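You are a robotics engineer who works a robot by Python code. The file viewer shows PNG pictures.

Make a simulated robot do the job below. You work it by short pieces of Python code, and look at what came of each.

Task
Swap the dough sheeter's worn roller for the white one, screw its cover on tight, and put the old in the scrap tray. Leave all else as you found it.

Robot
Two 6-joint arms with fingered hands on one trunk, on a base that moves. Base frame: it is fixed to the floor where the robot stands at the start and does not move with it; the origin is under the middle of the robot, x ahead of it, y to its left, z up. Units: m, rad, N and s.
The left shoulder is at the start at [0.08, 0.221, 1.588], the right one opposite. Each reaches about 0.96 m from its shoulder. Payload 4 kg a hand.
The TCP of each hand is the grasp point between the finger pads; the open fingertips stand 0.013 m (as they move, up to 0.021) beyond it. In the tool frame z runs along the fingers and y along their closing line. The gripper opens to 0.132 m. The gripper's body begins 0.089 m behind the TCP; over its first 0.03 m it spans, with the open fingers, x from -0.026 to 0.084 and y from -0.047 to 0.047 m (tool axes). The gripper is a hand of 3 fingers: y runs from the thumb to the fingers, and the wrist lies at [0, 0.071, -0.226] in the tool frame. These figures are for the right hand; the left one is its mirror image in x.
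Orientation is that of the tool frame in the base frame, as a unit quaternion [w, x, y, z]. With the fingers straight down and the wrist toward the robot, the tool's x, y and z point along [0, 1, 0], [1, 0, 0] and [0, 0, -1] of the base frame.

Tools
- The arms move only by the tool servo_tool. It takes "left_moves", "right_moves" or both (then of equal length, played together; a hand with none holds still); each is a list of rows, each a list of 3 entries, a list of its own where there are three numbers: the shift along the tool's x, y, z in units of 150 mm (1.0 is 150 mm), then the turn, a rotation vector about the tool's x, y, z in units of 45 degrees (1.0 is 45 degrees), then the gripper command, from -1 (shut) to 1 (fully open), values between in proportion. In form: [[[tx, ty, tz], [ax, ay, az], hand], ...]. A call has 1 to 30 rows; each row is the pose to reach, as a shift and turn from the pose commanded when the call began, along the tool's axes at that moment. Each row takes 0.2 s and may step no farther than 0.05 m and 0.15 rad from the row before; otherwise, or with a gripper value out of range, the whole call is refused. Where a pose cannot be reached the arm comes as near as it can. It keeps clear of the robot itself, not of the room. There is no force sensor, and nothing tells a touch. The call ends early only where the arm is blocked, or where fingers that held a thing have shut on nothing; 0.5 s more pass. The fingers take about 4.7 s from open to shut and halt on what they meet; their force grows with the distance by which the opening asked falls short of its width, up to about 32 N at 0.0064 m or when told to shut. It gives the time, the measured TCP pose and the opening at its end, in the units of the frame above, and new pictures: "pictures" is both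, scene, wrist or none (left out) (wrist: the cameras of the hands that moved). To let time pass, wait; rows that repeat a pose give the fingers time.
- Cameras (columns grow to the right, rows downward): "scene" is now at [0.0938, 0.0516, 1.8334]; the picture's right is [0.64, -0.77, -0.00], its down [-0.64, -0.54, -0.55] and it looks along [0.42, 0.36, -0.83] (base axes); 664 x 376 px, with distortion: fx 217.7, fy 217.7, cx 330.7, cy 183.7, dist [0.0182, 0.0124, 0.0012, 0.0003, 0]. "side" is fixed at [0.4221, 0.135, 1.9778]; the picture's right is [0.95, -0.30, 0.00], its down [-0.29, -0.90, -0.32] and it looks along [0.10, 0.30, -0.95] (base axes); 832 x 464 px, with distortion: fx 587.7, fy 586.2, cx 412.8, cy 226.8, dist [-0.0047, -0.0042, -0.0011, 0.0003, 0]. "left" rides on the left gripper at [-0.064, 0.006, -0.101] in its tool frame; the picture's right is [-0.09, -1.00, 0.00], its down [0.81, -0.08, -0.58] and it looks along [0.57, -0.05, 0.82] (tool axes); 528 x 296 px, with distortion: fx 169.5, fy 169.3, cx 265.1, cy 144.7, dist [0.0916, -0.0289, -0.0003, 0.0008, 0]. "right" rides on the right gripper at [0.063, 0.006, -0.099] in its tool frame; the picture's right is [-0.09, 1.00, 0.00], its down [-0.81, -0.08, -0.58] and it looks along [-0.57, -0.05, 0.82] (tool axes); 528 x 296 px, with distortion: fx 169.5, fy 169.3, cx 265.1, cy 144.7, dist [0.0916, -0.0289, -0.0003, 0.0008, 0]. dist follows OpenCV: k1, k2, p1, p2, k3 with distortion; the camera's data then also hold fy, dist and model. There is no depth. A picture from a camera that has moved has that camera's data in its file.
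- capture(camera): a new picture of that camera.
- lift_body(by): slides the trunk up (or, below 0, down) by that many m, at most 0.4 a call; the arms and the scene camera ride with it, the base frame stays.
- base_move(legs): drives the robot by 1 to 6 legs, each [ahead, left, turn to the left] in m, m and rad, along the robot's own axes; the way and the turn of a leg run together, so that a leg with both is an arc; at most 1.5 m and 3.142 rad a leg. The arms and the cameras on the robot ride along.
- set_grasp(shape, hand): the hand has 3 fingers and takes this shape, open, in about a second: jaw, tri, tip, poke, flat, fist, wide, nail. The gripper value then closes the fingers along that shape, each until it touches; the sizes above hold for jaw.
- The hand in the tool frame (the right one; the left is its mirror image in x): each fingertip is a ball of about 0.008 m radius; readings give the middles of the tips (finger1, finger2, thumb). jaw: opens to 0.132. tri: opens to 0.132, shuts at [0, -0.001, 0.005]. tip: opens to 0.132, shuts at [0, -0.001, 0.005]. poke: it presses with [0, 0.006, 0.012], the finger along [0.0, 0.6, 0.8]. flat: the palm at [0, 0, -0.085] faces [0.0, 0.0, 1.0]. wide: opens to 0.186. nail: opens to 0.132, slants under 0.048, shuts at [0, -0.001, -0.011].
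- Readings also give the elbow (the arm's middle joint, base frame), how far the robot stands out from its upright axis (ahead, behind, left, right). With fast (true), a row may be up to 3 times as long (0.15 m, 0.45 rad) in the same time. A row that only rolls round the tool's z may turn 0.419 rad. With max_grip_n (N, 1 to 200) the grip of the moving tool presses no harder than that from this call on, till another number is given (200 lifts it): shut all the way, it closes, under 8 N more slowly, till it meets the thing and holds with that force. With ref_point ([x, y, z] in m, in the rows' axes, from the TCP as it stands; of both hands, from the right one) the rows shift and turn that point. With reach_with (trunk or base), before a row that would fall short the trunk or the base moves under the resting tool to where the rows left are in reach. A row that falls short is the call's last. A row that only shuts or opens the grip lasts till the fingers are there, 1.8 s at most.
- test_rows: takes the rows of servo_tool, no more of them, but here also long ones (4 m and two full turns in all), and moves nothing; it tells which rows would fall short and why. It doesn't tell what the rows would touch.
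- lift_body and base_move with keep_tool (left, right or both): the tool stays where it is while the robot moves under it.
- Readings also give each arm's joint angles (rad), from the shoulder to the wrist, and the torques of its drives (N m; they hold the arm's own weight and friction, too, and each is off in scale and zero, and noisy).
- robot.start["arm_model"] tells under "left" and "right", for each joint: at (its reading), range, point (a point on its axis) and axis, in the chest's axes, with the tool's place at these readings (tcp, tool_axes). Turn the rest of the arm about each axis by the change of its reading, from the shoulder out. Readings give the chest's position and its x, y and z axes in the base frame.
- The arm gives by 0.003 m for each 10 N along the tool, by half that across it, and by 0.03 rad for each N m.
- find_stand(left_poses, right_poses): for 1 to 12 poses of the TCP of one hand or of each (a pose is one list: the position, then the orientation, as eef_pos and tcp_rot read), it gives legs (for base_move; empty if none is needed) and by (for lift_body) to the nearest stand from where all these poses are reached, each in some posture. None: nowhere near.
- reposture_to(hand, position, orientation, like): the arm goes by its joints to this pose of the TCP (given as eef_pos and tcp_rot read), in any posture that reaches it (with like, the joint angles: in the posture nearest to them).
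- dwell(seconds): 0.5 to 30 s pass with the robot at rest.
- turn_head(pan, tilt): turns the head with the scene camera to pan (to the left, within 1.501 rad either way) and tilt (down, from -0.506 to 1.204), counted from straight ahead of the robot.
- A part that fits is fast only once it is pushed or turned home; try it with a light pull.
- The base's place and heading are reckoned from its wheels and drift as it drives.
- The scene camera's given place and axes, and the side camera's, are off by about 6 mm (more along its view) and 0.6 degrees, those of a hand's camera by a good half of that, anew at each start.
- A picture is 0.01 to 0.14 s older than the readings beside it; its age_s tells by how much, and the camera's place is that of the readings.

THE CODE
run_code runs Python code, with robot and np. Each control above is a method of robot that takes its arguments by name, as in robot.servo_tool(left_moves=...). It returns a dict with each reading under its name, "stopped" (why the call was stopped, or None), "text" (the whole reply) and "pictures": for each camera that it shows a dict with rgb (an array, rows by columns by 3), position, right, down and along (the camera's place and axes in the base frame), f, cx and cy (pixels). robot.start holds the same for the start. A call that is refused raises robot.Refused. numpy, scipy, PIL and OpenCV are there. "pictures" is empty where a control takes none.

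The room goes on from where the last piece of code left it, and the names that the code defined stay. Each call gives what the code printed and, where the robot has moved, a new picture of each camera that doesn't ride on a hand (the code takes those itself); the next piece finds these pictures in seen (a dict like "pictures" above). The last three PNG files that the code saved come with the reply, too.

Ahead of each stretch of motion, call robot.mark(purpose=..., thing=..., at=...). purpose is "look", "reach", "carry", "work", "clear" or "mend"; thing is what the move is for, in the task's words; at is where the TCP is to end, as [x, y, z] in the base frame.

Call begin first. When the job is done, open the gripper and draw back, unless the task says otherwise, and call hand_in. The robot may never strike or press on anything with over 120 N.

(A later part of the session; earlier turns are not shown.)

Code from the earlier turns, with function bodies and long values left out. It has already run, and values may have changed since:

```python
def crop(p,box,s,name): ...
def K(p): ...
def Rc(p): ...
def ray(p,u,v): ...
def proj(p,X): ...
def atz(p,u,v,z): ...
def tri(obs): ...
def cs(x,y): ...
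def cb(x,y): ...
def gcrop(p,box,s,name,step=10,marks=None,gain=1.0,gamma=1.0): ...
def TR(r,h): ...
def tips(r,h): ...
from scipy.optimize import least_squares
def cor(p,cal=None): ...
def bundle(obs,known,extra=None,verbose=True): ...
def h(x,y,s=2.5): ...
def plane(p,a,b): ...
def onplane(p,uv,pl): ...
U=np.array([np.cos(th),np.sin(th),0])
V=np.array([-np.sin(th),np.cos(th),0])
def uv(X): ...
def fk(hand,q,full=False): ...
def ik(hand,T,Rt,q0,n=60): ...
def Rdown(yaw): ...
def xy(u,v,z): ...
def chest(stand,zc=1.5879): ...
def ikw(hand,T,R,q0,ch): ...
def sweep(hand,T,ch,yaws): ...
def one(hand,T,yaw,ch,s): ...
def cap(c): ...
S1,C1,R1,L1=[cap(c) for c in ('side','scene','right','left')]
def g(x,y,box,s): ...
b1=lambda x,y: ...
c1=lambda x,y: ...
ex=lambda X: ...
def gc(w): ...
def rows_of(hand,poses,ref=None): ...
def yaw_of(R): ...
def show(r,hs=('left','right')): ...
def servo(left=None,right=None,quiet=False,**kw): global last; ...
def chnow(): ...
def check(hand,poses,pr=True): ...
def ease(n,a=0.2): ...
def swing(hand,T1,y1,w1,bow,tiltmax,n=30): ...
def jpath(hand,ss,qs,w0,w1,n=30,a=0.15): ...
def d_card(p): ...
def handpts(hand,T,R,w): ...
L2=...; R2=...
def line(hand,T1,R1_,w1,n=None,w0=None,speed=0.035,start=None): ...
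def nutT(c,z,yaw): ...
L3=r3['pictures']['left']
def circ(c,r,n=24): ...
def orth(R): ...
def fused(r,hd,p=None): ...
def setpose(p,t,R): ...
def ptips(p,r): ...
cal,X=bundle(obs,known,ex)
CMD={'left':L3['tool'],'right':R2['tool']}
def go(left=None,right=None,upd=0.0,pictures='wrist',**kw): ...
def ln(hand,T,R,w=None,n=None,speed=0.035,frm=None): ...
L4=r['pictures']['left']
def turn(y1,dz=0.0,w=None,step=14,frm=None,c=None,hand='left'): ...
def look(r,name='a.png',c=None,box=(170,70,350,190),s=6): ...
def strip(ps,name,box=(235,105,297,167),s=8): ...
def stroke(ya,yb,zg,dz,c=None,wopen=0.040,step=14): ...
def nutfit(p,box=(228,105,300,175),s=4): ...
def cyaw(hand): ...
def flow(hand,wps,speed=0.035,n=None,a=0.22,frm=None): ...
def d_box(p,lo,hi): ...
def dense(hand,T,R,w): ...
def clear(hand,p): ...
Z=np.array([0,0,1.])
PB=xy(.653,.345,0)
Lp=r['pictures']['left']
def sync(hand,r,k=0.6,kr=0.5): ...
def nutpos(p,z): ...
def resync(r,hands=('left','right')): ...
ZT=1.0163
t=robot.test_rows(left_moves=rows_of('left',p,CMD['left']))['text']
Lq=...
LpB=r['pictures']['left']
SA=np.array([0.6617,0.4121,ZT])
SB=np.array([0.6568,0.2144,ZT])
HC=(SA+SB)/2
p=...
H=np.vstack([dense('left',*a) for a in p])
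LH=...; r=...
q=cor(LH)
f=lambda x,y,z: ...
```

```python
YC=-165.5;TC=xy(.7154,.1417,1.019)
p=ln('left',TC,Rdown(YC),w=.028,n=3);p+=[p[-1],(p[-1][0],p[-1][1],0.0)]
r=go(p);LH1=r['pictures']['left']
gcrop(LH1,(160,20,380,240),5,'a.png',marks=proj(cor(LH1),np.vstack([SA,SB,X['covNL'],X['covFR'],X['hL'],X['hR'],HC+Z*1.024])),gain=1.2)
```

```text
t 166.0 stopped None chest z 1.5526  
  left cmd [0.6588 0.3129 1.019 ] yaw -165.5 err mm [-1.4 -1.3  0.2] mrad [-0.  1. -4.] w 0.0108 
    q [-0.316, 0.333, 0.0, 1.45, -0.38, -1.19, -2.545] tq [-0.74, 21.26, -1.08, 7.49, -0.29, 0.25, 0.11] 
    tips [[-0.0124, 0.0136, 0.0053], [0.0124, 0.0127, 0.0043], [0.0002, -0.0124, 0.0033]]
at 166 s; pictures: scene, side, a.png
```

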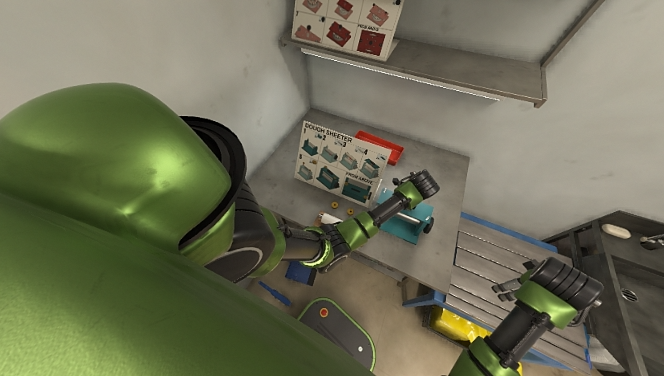

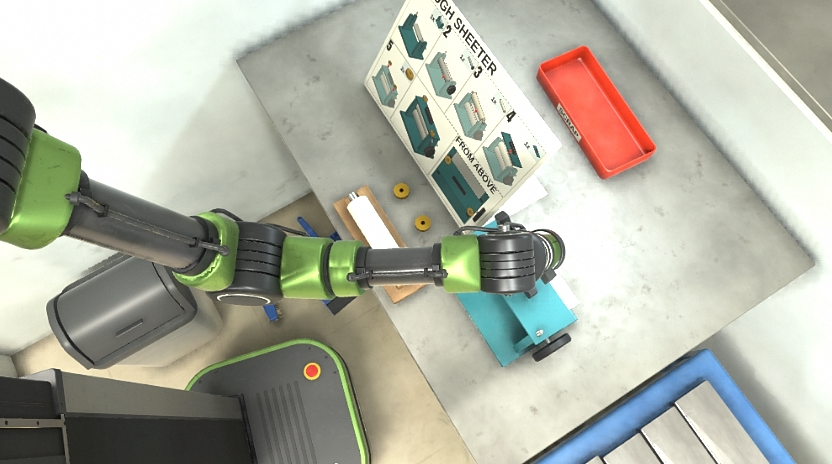

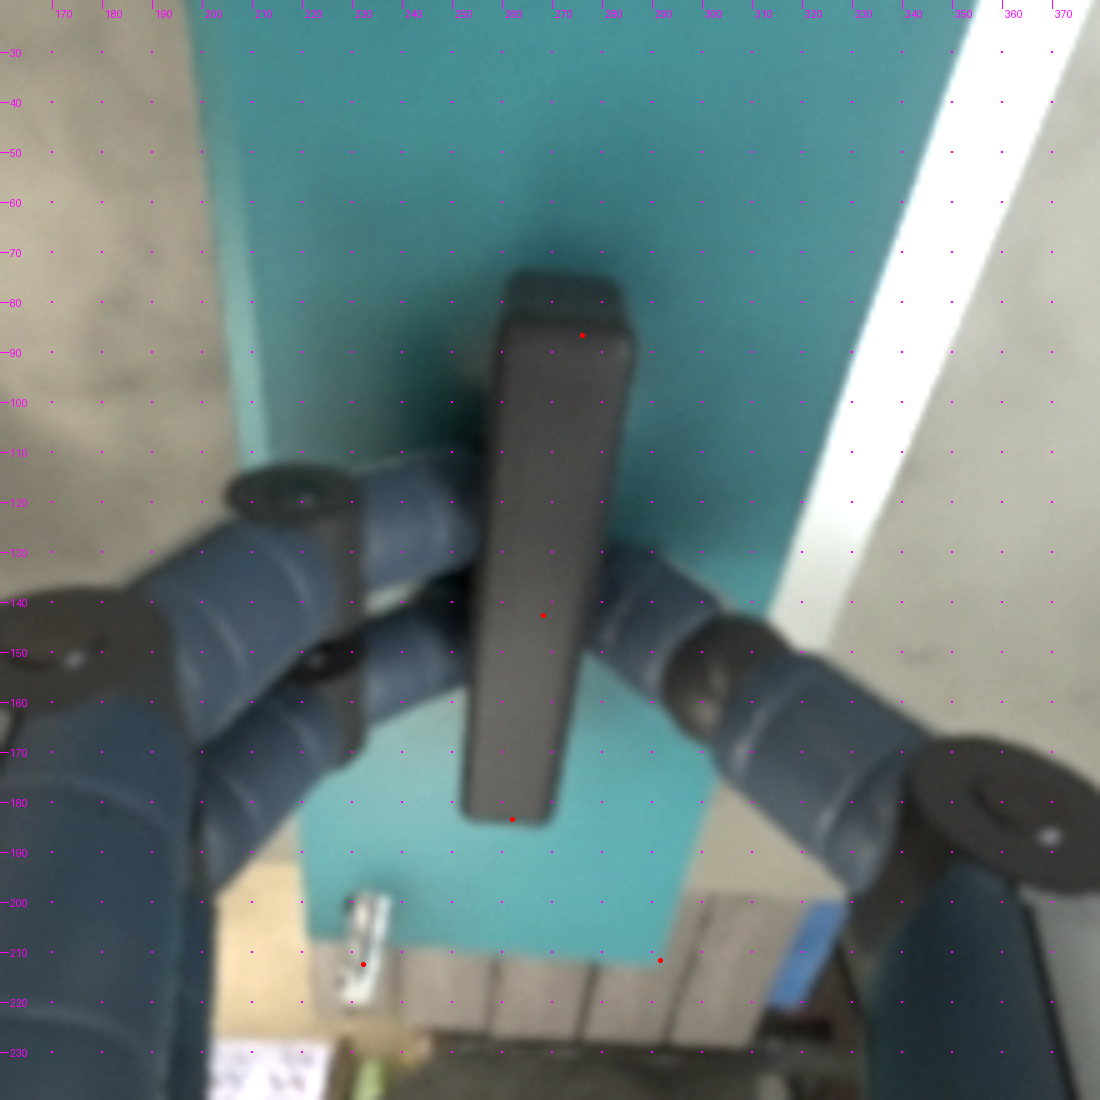

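```python
PC=xy(.562,.10,0)
robot.mark(purpose='carry',thing='cover',at=(PC+Z*.884).tolist())
r=go(ln('left',TC+Z*.035,Rdown(YC),n=6));LH2=r['pictures']['left'];SH2=cap('side');RH2=cap('right');TH2=CMD['left']
gcrop(LH2,(160,20,380,240),5,'a.png',marks=proj(cor(LH2),np.vstack([SA,SB])),gain=1.2)
gcrop(RH2,(255,160,375,280),8,'b.png',gain=1.4)
```

```text
t 167.7 stopped None chest z 1.5526  
  left cmd [0.6588 0.3129 1.054 ] yaw -165.5 err mm [ 0.1  0.6 -1.1] mrad [ 1. -2. -6.] w 0.0107 
    q [-0.314, 0.346, 0.0, 1.534, -0.368, -1.278, -2.581] tq [-0.82, 23.54, -1.08, 8.37, -0.3, 0.26, 0.08] 
    tips [[-0.0124, 0.0136, 0.0053], [0.0124, 0.0127, 0.0043], [0.0002, -0.0124, 0.0033]]
at 168 s; pictures: scene, side, a.png, b.png
```

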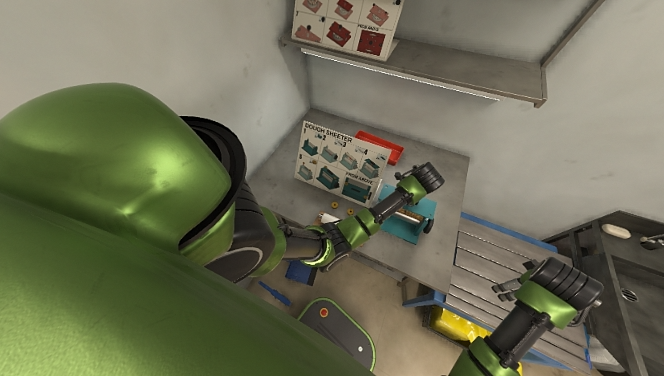

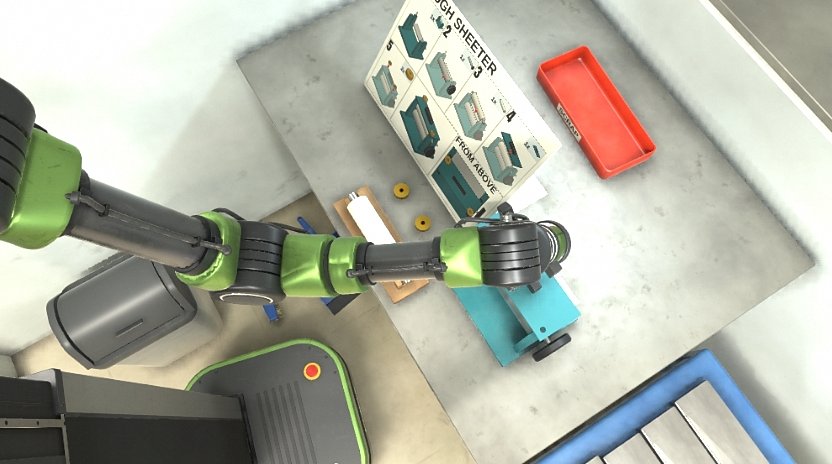

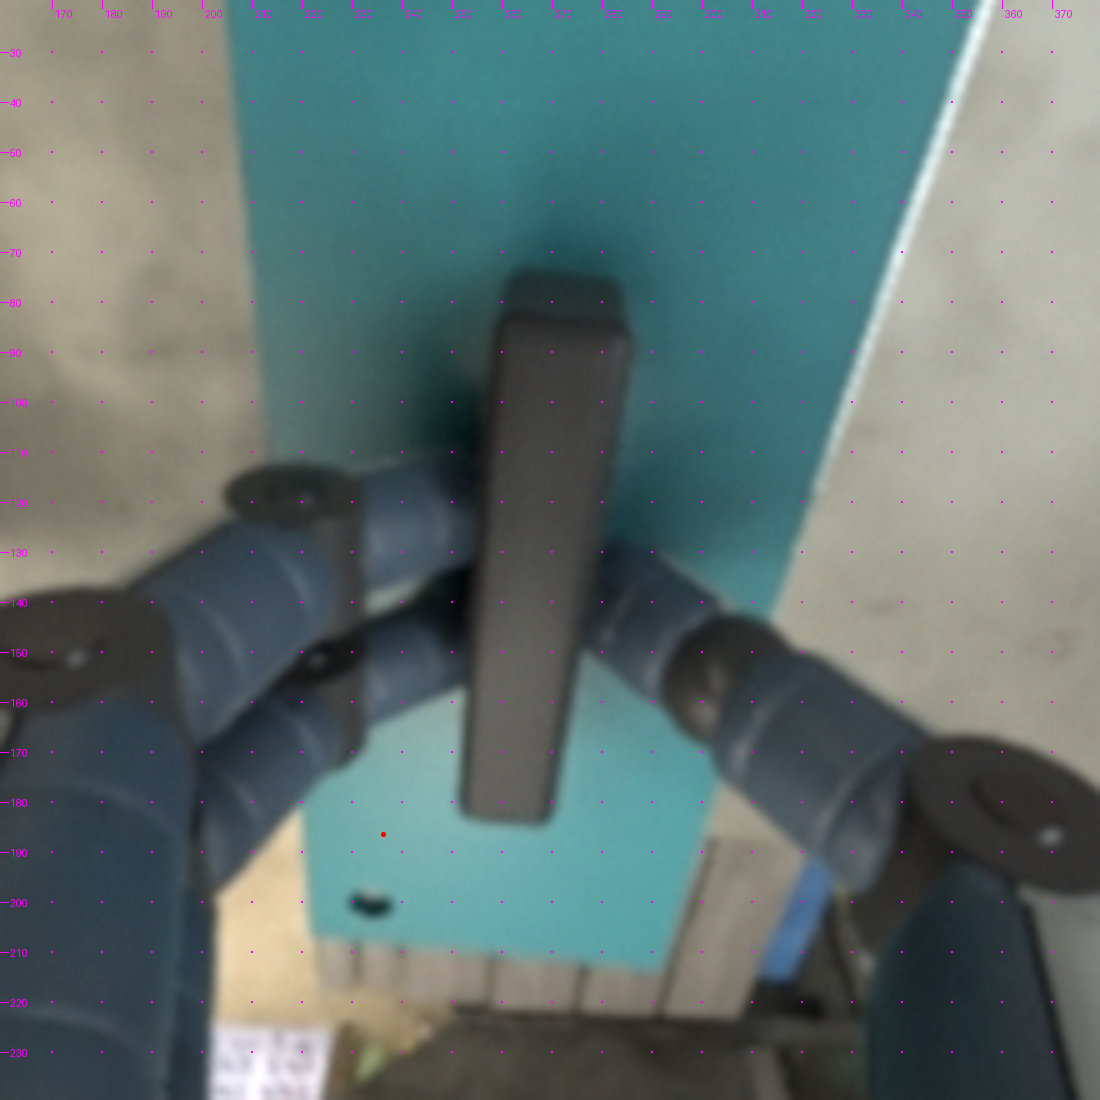

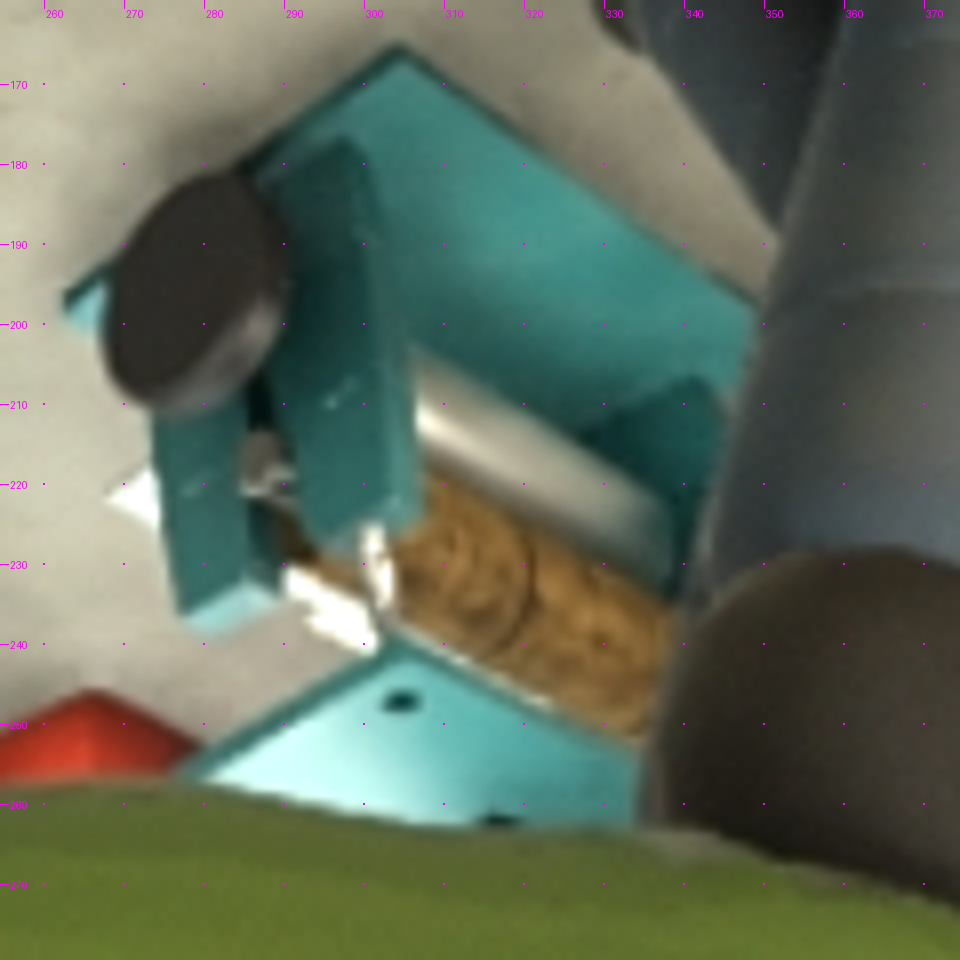

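```python
PC=xy(.566,.105,0)
p=flow('left',[(xy(.70,.14,1.072),YC,0),(PC+Z*1.07,YC,0),(PC+Z*.95,YC,0),(PC+Z*.888,YC,0)],speed=.04);clear('left',p)
for T,R,w in p: print(uv(T).round(3),end=' ')
r=go(p);LC0=r['pictures']['left']
```

```text
rows 11 card 0.123 sheeter 0.045 cradle 0.077
[0.71  0.141 1.059] [0.689 0.136 1.067] [0.655 0.128 1.071] [0.619 0.119 1.07 ] [0.586 0.11  1.058] [0.568 0.105 1.027] [0.566 0.105 0.991] [0.566 0.105 0.954] [0.566 0.105 0.918] [0.566 0.105 0.896] [0.566 0.105 0.888] t 170.3 stopped None chest z 1.5517  
  left cmd [0.5229 0.2406 0.888 ] yaw -165.5 err mm [1.  0.7 0.3] mrad [ 1. -1. -4.] w 0.0107 
    q [-0.585, 0.093, 0.0, 1.389, -0.585, -1.047, -2.122] tq [-0.75, 17.28, -0.8, 7.84, -0.47, 0.23, 0.22] 
    tips [[-0.0124, 0.0136, 0.0053], [0.0124, 0.0127, 0.0043], [0.0002, -0.0124, 0.0033]]
at 170 s; pictures: scene, side
```

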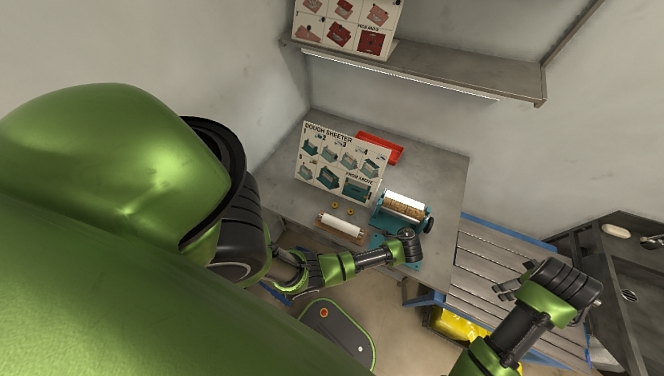

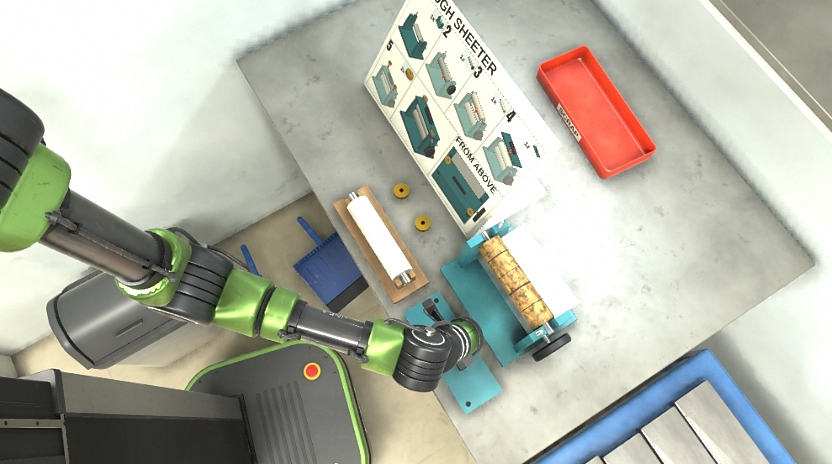

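```python
r=go(ln('left',PC+Z*.8813,Rdown(YC),n=3));LC1=r['pictures']['left']
def capavg(c,n=4):
    ps=[cap(c) for _ in range(n)];p=ps[0];p['rgb']=np.mean([a['rgb'] for a in ps],0).round().astype(np.uint8);return p
S5=capavg('side');C5=capavg('scene');R5=capavg('right');setpose(R5,*CMD['right'])
gcrop(S5,(450,205,600,370),7,'a.png',gamma=1.4)
gcrop(S5,(325,175,445,310),8,'b.png',gamma=1.6)
gcrop(R5,(255,160,375,280),8,'c.png',gain=1.3)
```

```text
t 171.4 stopped None chest z 1.5517  
  left cmd [0.5229 0.2406 0.8813] yaw -165.5 err mm [ 0.4 -0.6  0.7] mrad [ 0.  0. -6.] w 0.0109 
    q [-0.586, 0.098, 0.0, 1.365, -0.588, -1.033, -2.112] tq [-0.25, 15.04, -1.33, 5.91, -0.26, 0.13, 0.15] 
    tips [[-0.0124, 0.0136, 0.0053], [0.0124, 0.0127, 0.0043], [0.0002, -0.0124, 0.0033]]
at 171 s; pictures: scene, side, a.png, b.png, c.png
```

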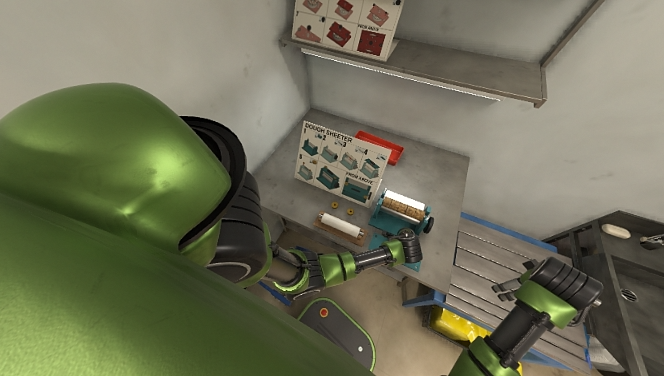

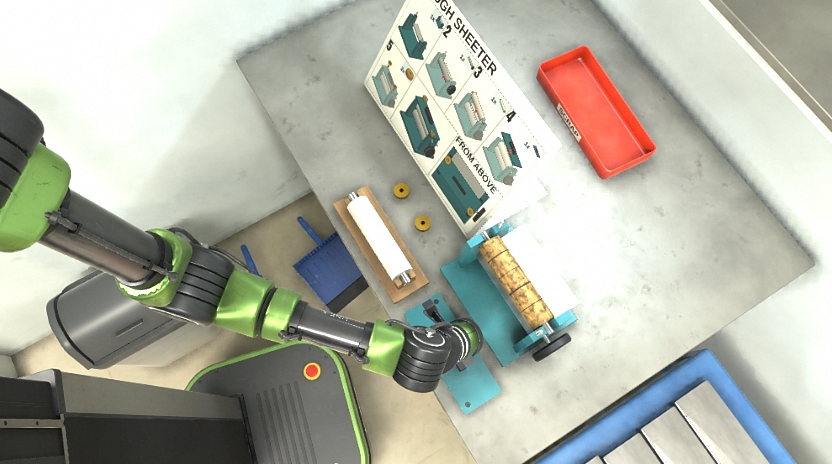

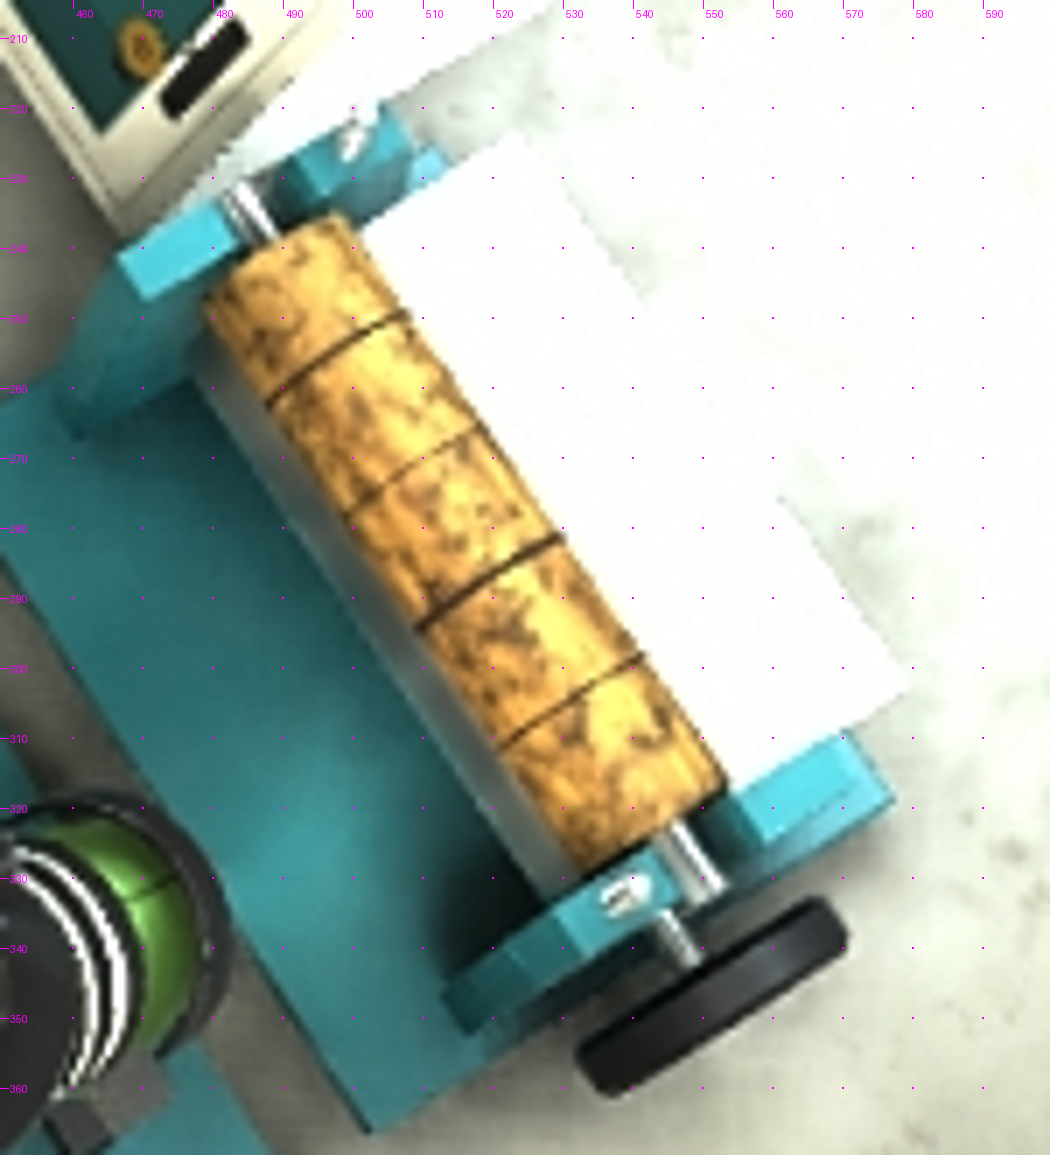

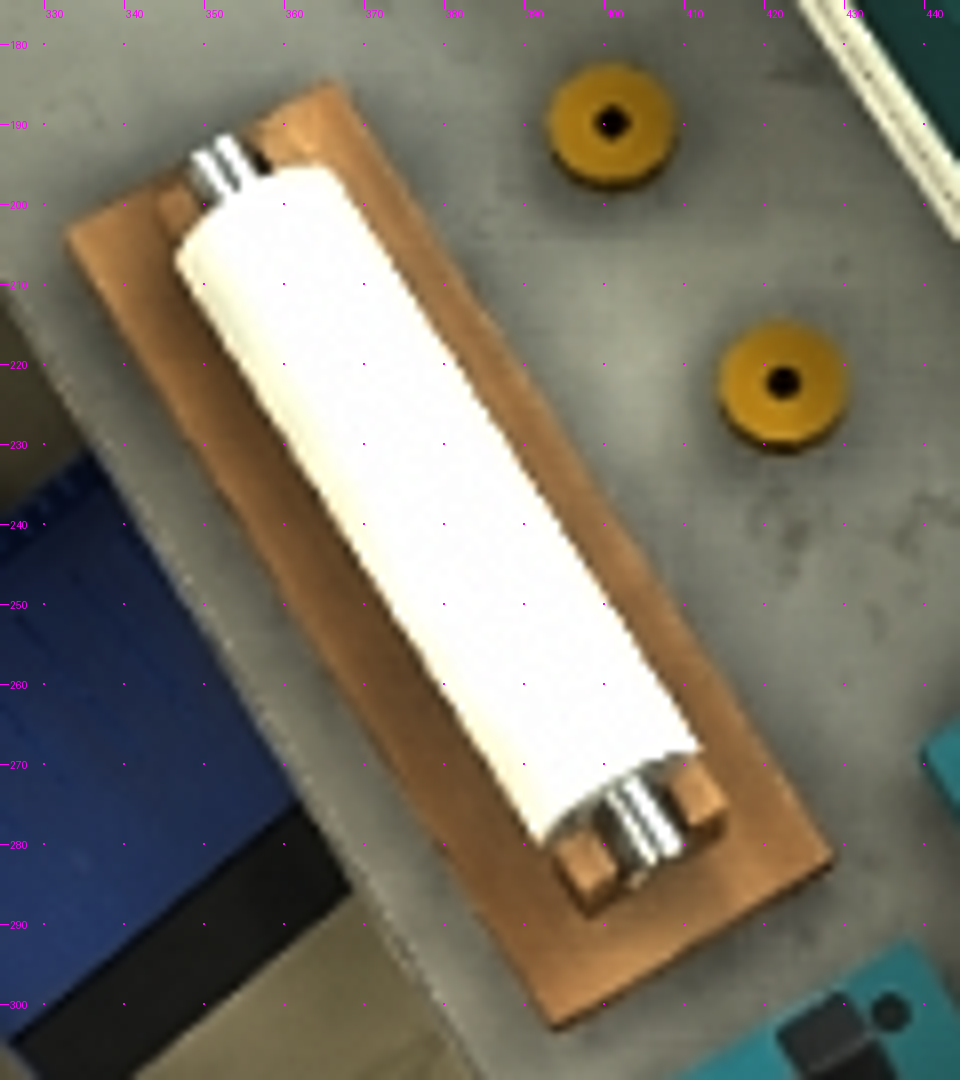

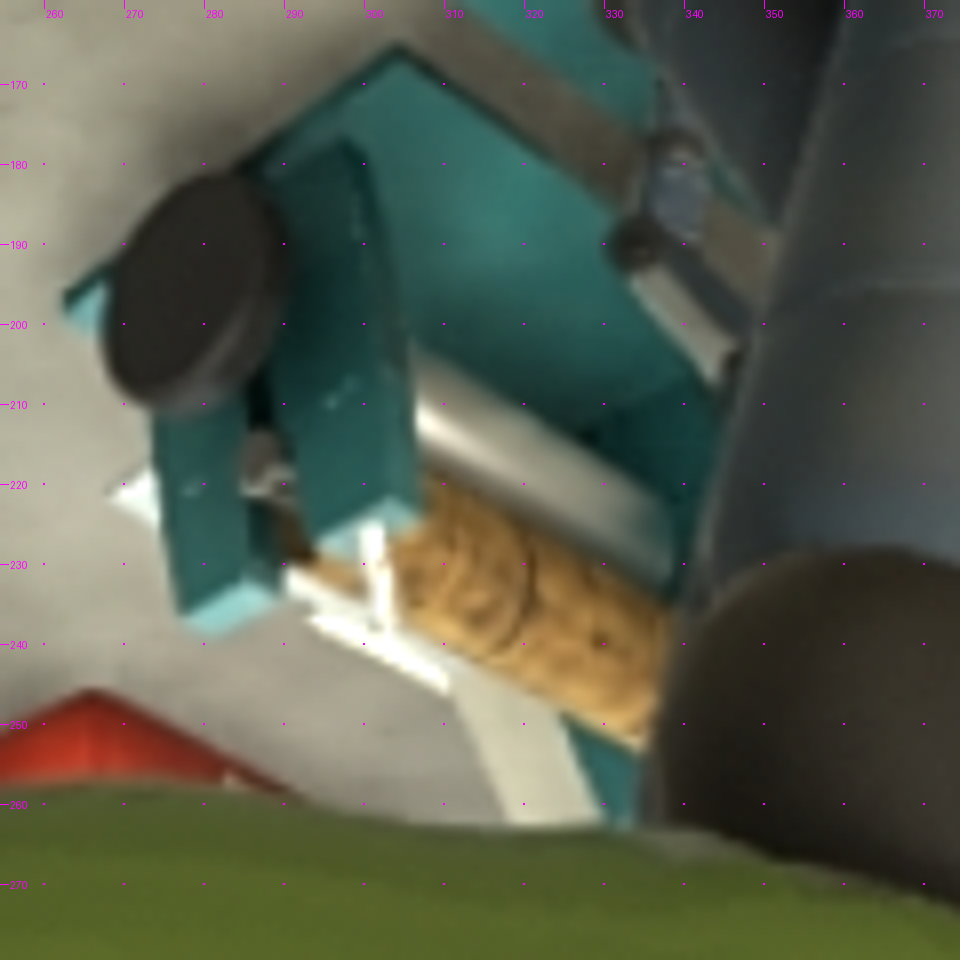

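```python
Sc=cor(S5);ga=lambda x,y:g(x,y,(450,205),7);gb=lambda x,y:g(x,y,(325,175),8)
print('stubL',uv(tri([(cor(L3),238.3,94.5),(cor(L4),236.3,98.5),(cor(L2),248.3,78.5),(Sc,*ga(233,190))])[0]))
print('stubR',uv(tri([(cor(R2),285.5,204),(cor(R5),287.3,217.5),(Sc,*ga(706,900))])[0]))
print('feed',uv(tri([(cor(L3),315.8,100),(cor(L2),309.2,85),(Sc,*ga(522,132))])[0]),uv(tri([(cor(R2),267.3,210.5),(cor(R1),300.3,62),(Sc,*ga(908,688))])[0]))
for n,a,z in(('studA',(350,143),1.0),('studB',(617,900),1.0),('cheekL in',(148,300),.998),('cheekL out',(117,257),.998),('cheekR in',(846,730),.998),('cheekR out',(873,775),.998),('cheekR in2',(728,797),.998),('mouthL1',(243,245),.998),('mouthL2',(322,198),.998),('mouthR1',(653,845),.998),('body',(203,287),.968),('body',(340,212),.968),('body',(590,872),.968),('body',(728,787),.968)): print(n,uv(atz(Sc,*ga(*a),z)))
for n,a,z in(('w',(175,258),.909),('w',(332,172),.909),('w',(540,843),.909),('w',(700,748),.909),('stub',(210,148),.909),('stub',(657,865),.909),('nutA',(611,122),.875),('nutB',(783,382),.875)): print(n,uv(atz(Sc,*gb(*a),z)))
print('A',uv(SA),'B',uv(SB),'PB',uv(nutpos(LpB,.875)),'PA',uv(atz(cor(Lq),*h(970,130),.875)))
```

```text
stubL [0.7167 0.2471 0.97  ]
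stubR [0.7141 0.0358 0.9683]
feed [0.8008 0.2287 0.9347] [0.7994 0.053  0.934 ]
studA [0.7398 0.2362 1.    ]
studB [0.6875 0.0467 1.    ]
cheekL in [0.6747 0.2286 0.998 ]
cheekL out [0.6742 0.2419 0.998 ]
cheekR in [0.7581 0.0514 0.998 ]
cheekR out [0.7572 0.0392 0.998 ]
cheekR in2 [0.7247 0.053  0.998 ]
mouthL1 [0.7027 0.2282 0.998 ]
mouthL2 [0.7263 0.2282 0.998 ]
mouthR1 [0.7028 0.0529 0.998 ]
body [0.6957 0.2303 0.968 ]
body [0.7368 0.2288 0.968 ]
body [0.6939 0.0563 0.968 ]
body [0.7348 0.0557 0.968 ]
w [0.5356 0.4413 0.909 ]
w [0.5793 0.4409 0.909 ]
w [0.5368 0.27   0.909 ]
w [0.5803 0.2701 0.909 ]
stub [0.557  0.4619 0.909 ]
stub [0.5572 0.2514 0.909 ]
nutA [0.6505 0.429  0.875 ]
nutB [0.651  0.3471 0.875 ]
A [0.7426 0.2372 1.0163] B [0.6893 0.0467 1.0163] PB [0.6545 0.3462 0.875 ] PA [0.6541 0.4293 0.875 ]
at 171 s; pictures: none, as the robot has not moved
```

```python
robot.mark(purpose='clear',thing='cover',at=(PC+Z*.8813).tolist())
r=go([(CMD['left'][0],CMD['left'][1],0.032)]);LC2=r['pictures']['left'];sync('left',r,.5,.6);PCcmd=CMD['left']
WR=xy(.561,.3553,0);OR_=xy(.716,.1417,0)
pL=flow('left',[(PC+Z*.97,YC,.034),(WR+Z*1.0-V*.08,YC,.06),(WR+Z*.99,YC,.062),(WR+Z*.965,YC,.062)],n=15)
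pR=flow('right',[(xy(.62,-.1,1.10),165,.064),(OR_+Z*1.10-V*.03,192,.062),(OR_+Z*1.03,194.5,.062)],n=15)
clear('left',pL);clear('right',pR);print(np.array(check('left',pL,False))[:,6],np.array(check('right',pR,False))[:,6])
print([round(np.linalg.norm(a[0]+a[1]@[0,.071,-.226]-b[0]-b[1]@[0,.071,-.226]),2) for a,b in zip(pL,pR)])
print(robot.test_rows(left_moves=rows_of('left',pL,CMD['left']),right_moves=rows_of('right',pR,CMD['right']))['text'][:300])
strip([LC1,LC2],'a.png',box=(190,50,340,230),s=4)
```

```text
t 172.6 stopped None chest z 1.5521  
  left cmd [0.5229 0.2406 0.8813] yaw -165.5 err mm [-0.   0.5  0. ] mrad [ 2. -2. -5.] w 0.032 
    q [-0.586, 0.098, 0.0, 1.363, -0.592, -1.03, -2.108] tq [-0.27, 14.22, -1.1, 6.72, -0.37, 0.05, 0.19] 
    tips [[-0.012, 0.024, 0.0047], [0.0121, 0.0244, 0.0051], [-0.0001, -0.0245, 0.004]]
rows 15 card 0.126 sheeter 0.058 cradle 0.022
rows 15 card 0.108 sheeter 0.016 cradle 0.149
[-2.122  -2.1473 -2.1909 -2.2513 -2.3155 -2.3796 -2.4428 -2.5091 -2.5812
 -2.6601 -2.7463 -2.8363 -2.8969 -2.9112 -2.9103] [-2.7607 -2.7607 -2.762  -2.766  -2.7723 -2.7805 -2.7904 -2.8015 -2.8134
 -2.8248 -2.8336 -2.8357 -2.829  -2.8204 -2.8168]
[np.float64(0.32), np.float64(0.3), np.float64(0.28), np.float64(0.26), np.float64(0.25), np.float64(0.25), np.float64(0.25), np.float64(0.26), np.float64(0.26), np.float64(0.27), np.float64(0.27), np.float64(0.27), np.float64(0.27), np.float64(0.27), np.float64(0.27)]
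every row is in reach
left fingertips at the last pose, as now bent (base frame): [[0.429, 0.487, 0.959], [0.435, 0.464, 0.959], [0.48, 0.488, 0.96]]
right fingertips at the last pose, as now bent (base frame): [[0.622, 0.291, 1.024], [0.616, 0.314, 1.024], [0.7, 0.323, 1.025]]
at 173 s; pictures: scene, side, a.png
```

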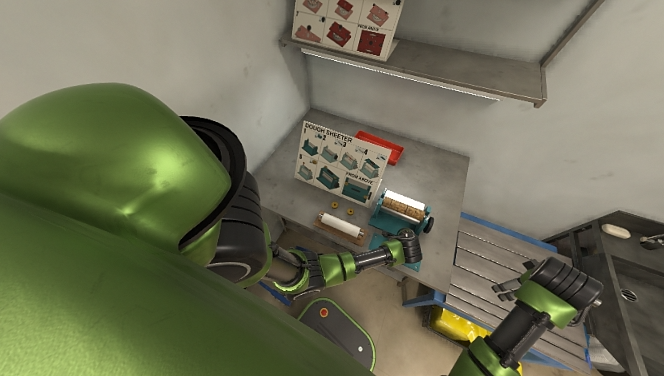

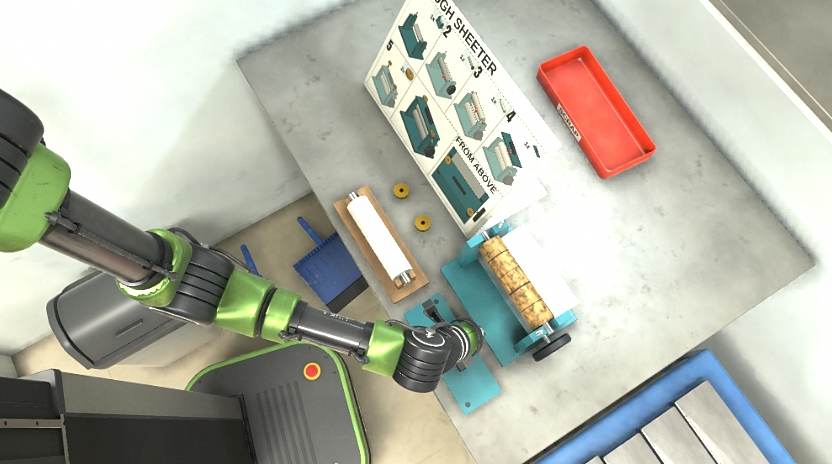

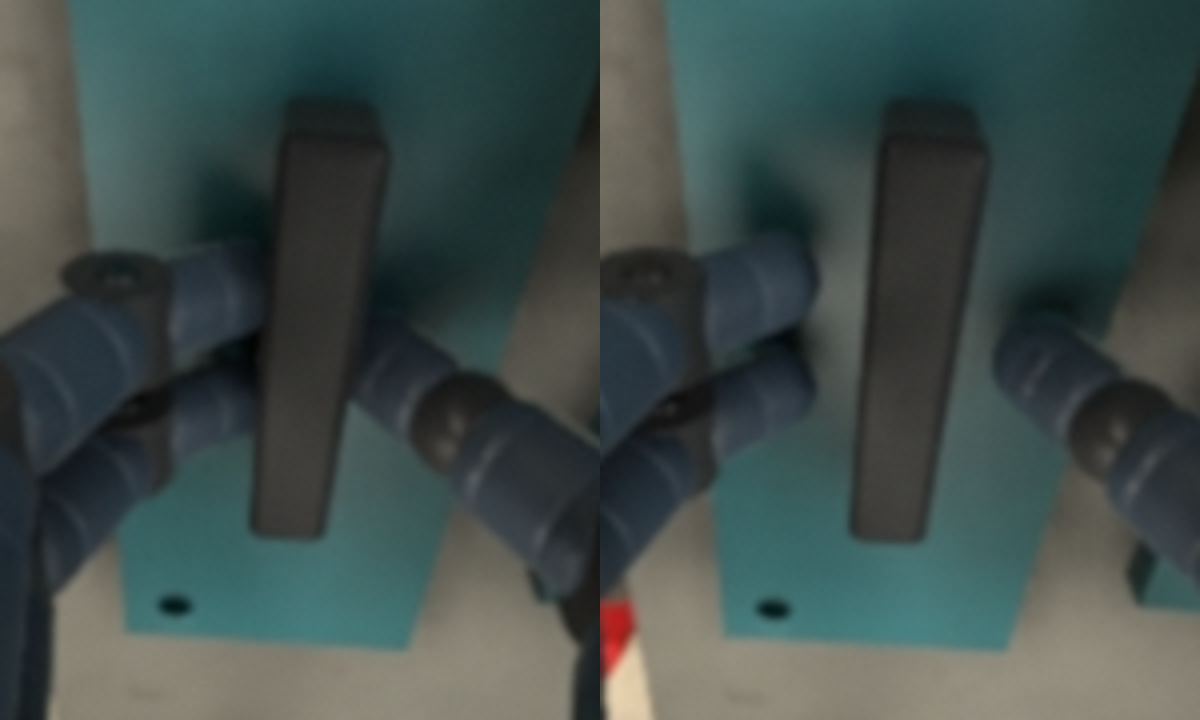

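```python
H=np.vstack([dense('right',*a) for a in pR]);dB=d_box(H,(.685,.042,1),(.694,.051,1.023)).min();print(dB);assert dB>.02
robot.mark(purpose='reach',thing='worn roller',at=(OR_+Z*.972).tolist())
r=go(pL,pR);sync('left',r,.7,.4);sync('right',r,.8,.5);LW=r['pictures']['left'];RO=r['pictures']['right']
def rollpts(c,z,R_=.021,L=.0855): return np.vstack([c+Z*z+V*s*L+R_*(np.cos(a)*U+np.sin(a)*Z) for s in(-1,1) for a in np.linspace(0,np.pi,9)]+[c+Z*z+V*s+R_*k*U for s in np.linspace(-L,L,9) for k in(-1,1)])
gcrop(LW,(150,0,400,230),4.6,'a.png',marks=proj(cor(LW),rollpts(WR,.909)))
gcrop(RO,(130,0,380,230),4.6,'b.png',marks=proj(cor(RO),np.vstack([rollpts(OR_,.969),SA,SB])))
```

```text
0.05149588031769002
t 176.8 stopped None chest z 1.5528  
  left cmd [0.4567 0.4821 0.965 ] yaw -165.5 err mm [-2.2  0.5 -0.8] mrad [-6.  4.  2.] w 0.0608 
    q [0.052, -0.286, 0.0, 1.993, -0.148, -1.026, -2.904] tq [-1.48, 5.0, -1.22, 7.66, -0.18, 0.23, 0.2] 
    tips [[-0.0114, 0.0381, 0.0045], [0.0119, 0.0388, 0.0046], [0.0002, -0.0399, 0.0038]]
  right cmd [0.6594 0.313  1.03  ] yaw -165.5 err mm [-0.7 -0.5 -1.1] mrad [ 1. -1.  0.] w 0.0623 
    q [-0.539, 0.496, 0.0, 1.227, -0.211, -1.051, -2.815] tq [2.07, 16.0, -0.45, 5.76, 0.2, 0.09, 0.23] 
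    tips [[0.0117, 0.039, 0.005], [-0.0124, 0.0393, 0.0052], [0.0005, -0.0405, 0.0042]]
at 177 s; pictures: scene, side, a.png, b.png
```

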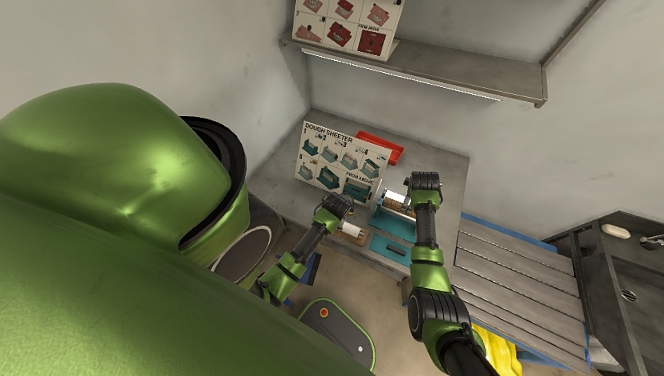

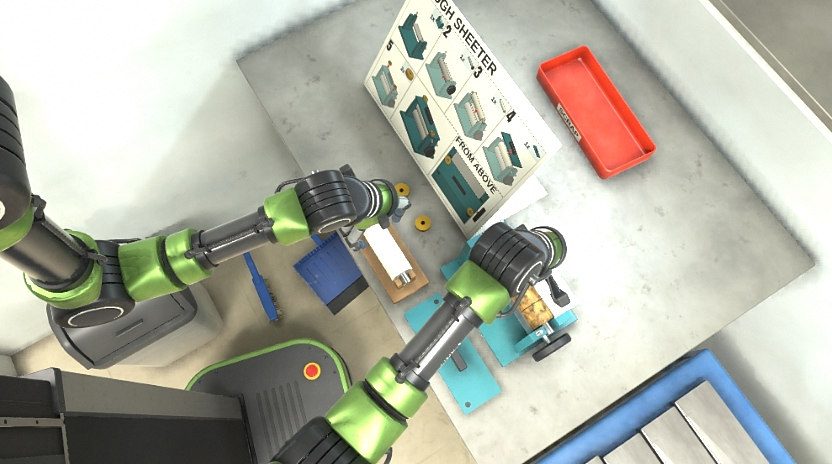

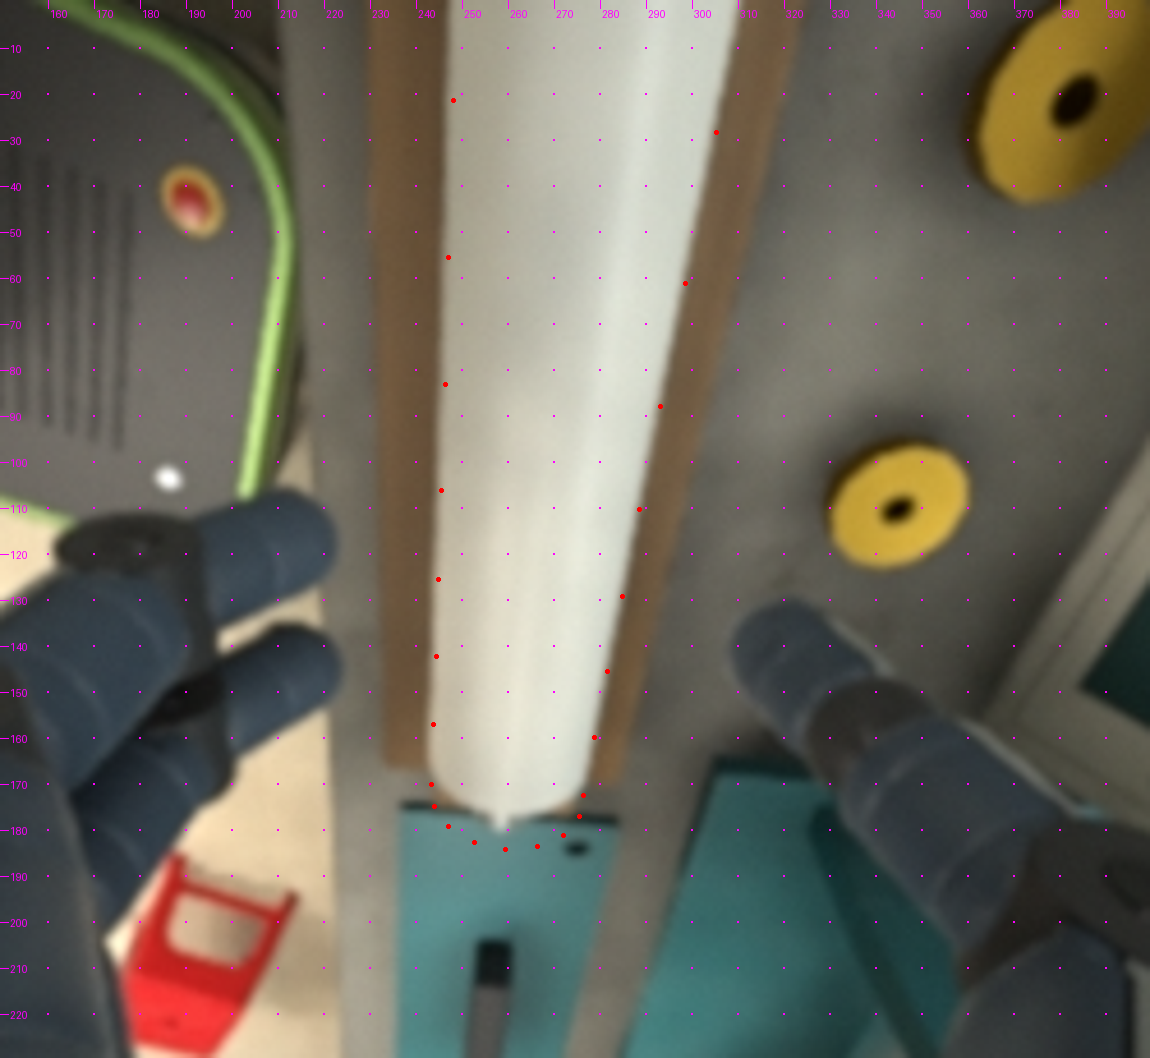

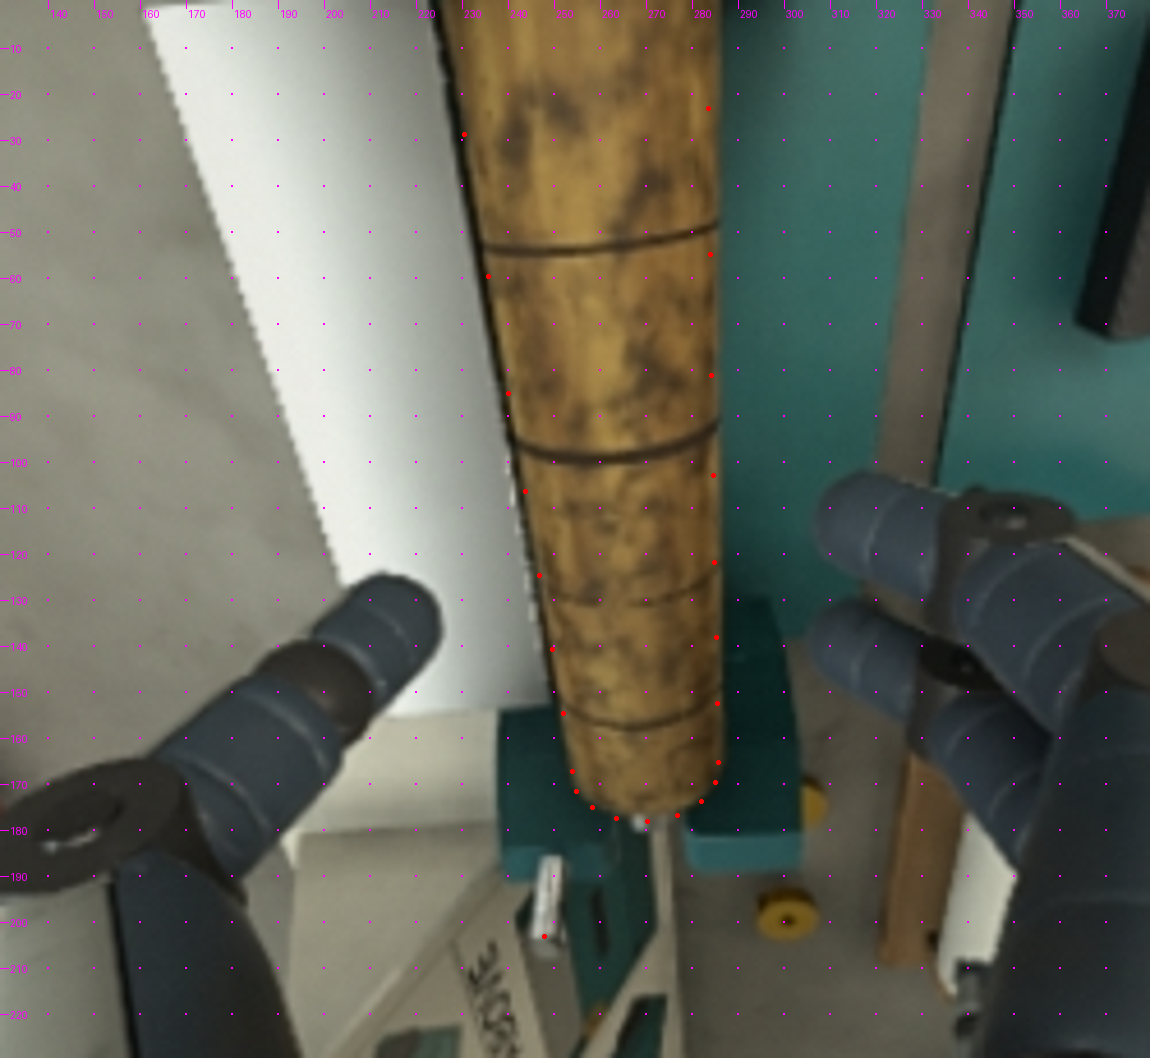

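```python
gw=lambda x,y:g(x,y,(150,0),4.6);go_=lambda x,y:g(x,y,(130,0),4.6)
sil=[(LW,gw(448,50)),(LW,gw(438,400)),(LW,gw(429,720)),(LW,gw(729,50)),(LW,gw(659,400)),(LW,gw(595,720)),
(Lp,h(440,55)),(Lp,h(300,245)),(Lp,h(150,432)),(Lq,h(490,10)),(Lq,h(370,160)),(Lq,h(270,290)),(L2,h(372,20)),(L2,h(388,95)),(L2,h(274,20)),(L2,h(296,90))]
endR=[(LW,gw(505,817)),(LW,gw(460,806)),(LW,gw(555,808)),(Lq,h(80,391)),(Lq,h(170,380)),(Lq,h(5,383)),(L2,h(345,111)),(Lp,h(20,546))]
def fitroll(sil,endR,x0,sgn=-1,Rfix=None):
    def f(x):
        c=xy(x[0],x[1],x[2]);a=V+x[3]*U;R_=x[4];res=[]
        for p,px in sil:
            o,d=ray(cor(p),*px);n=np.cross(d,a);res.append(abs((o-c)@n)/np.linalg.norm(n)-R_)
        for p,px in endR:
            o,d=ray(cor(p),*px);q=o+d*((c-o)@a)/(d@a);res.append((np.linalg.norm(q-c)-R_)*abs(d@a))
        if Rfix: res.append((R_-Rfix)*10)
        return np.array(res)*1e3
    s=least_squares(f,x0,x_scale=.001);print(s.x,s.fun.round(1));return s.x
xw=fitroll(sil,endR,[.56,.27,.9,0,.022])
silo=[(RO,go_(452,50)),(RO,go_(513,430)),(RO,go_(563,720)),(RO,go_(723,50)),(RO,go_(723,430)),(RO,go_(725,720))]
xo=fitroll(silo,[(RO,go_(645,816))],[.716,.227,.969,0,.022],Rfix=xw[4])
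for a in((175,258),(332,172),(540,843),(700,748),(210,148),(657,865)): print(uv(atz(Sc,*gb(*a),xw[2])))
print('nuts',uv(atz(cor(LW),*gw(897,510),.875)),uv(atz(cor(LW),*gw(1075,101),.875)))
```

```text
[ 0.5611  0.2686  0.897  -0.0039  0.0219] [ 0.5  1.   1.3  0.8  0.7  0.1 -0.6  0.   0.4 -0.3 -0.7  0.2  1.5 -2.7
 -3.   0.2 -0.8  0.1 -0.8  0.1  0.1  0.7 -0.2  1. ]
[0.7152 0.2241 0.9691 0.004  0.0219] [-0.2  0.3 -0.1 -0.   0.   0.   0.  -0. ]
[0.5367 0.4459 0.897 ]
[0.5808 0.4455 0.897 ]
[0.5378 0.2727 0.897 ]
[0.5819 0.2729 0.897 ]
[0.5583 0.4668 0.897 ]
[0.5585 0.2539 0.897 ]
nuts [0.6534 0.3464 0.875 ] [0.6542 0.4287 0.875 ]
at 177 s; pictures: none, as the robot has not moved
```

```python
c=xy(.5611,.2686+.0855,0)
rp=np.vstack([c+Z*.897+V*s*.0855+.0219*(np.cos(a)*U+np.sin(a)*Z) for s in(-1,1) for a in np.linspace(0,2*np.pi,24)])
gcrop(L2,(90,0,200,80),10,'a.png',marks=proj(cor(L2),rp),gain=1.2)
gcrop(RO,(290,150,410,260),8,'b.png',marks=proj(cor(RO),np.vstack([rp,xy(.654,.429,.875),X['board4']])),gain=1.4)
gcrop(C5,(305,195,380,260),13,'c.png',marks=proj(cor(C5),np.vstack([rp,xy(.654,.429,.875),xy(.654,.3463,.875)])),gain=1.2)
```

```text
at 177 s; pictures: a.png, b.png, c.png
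```

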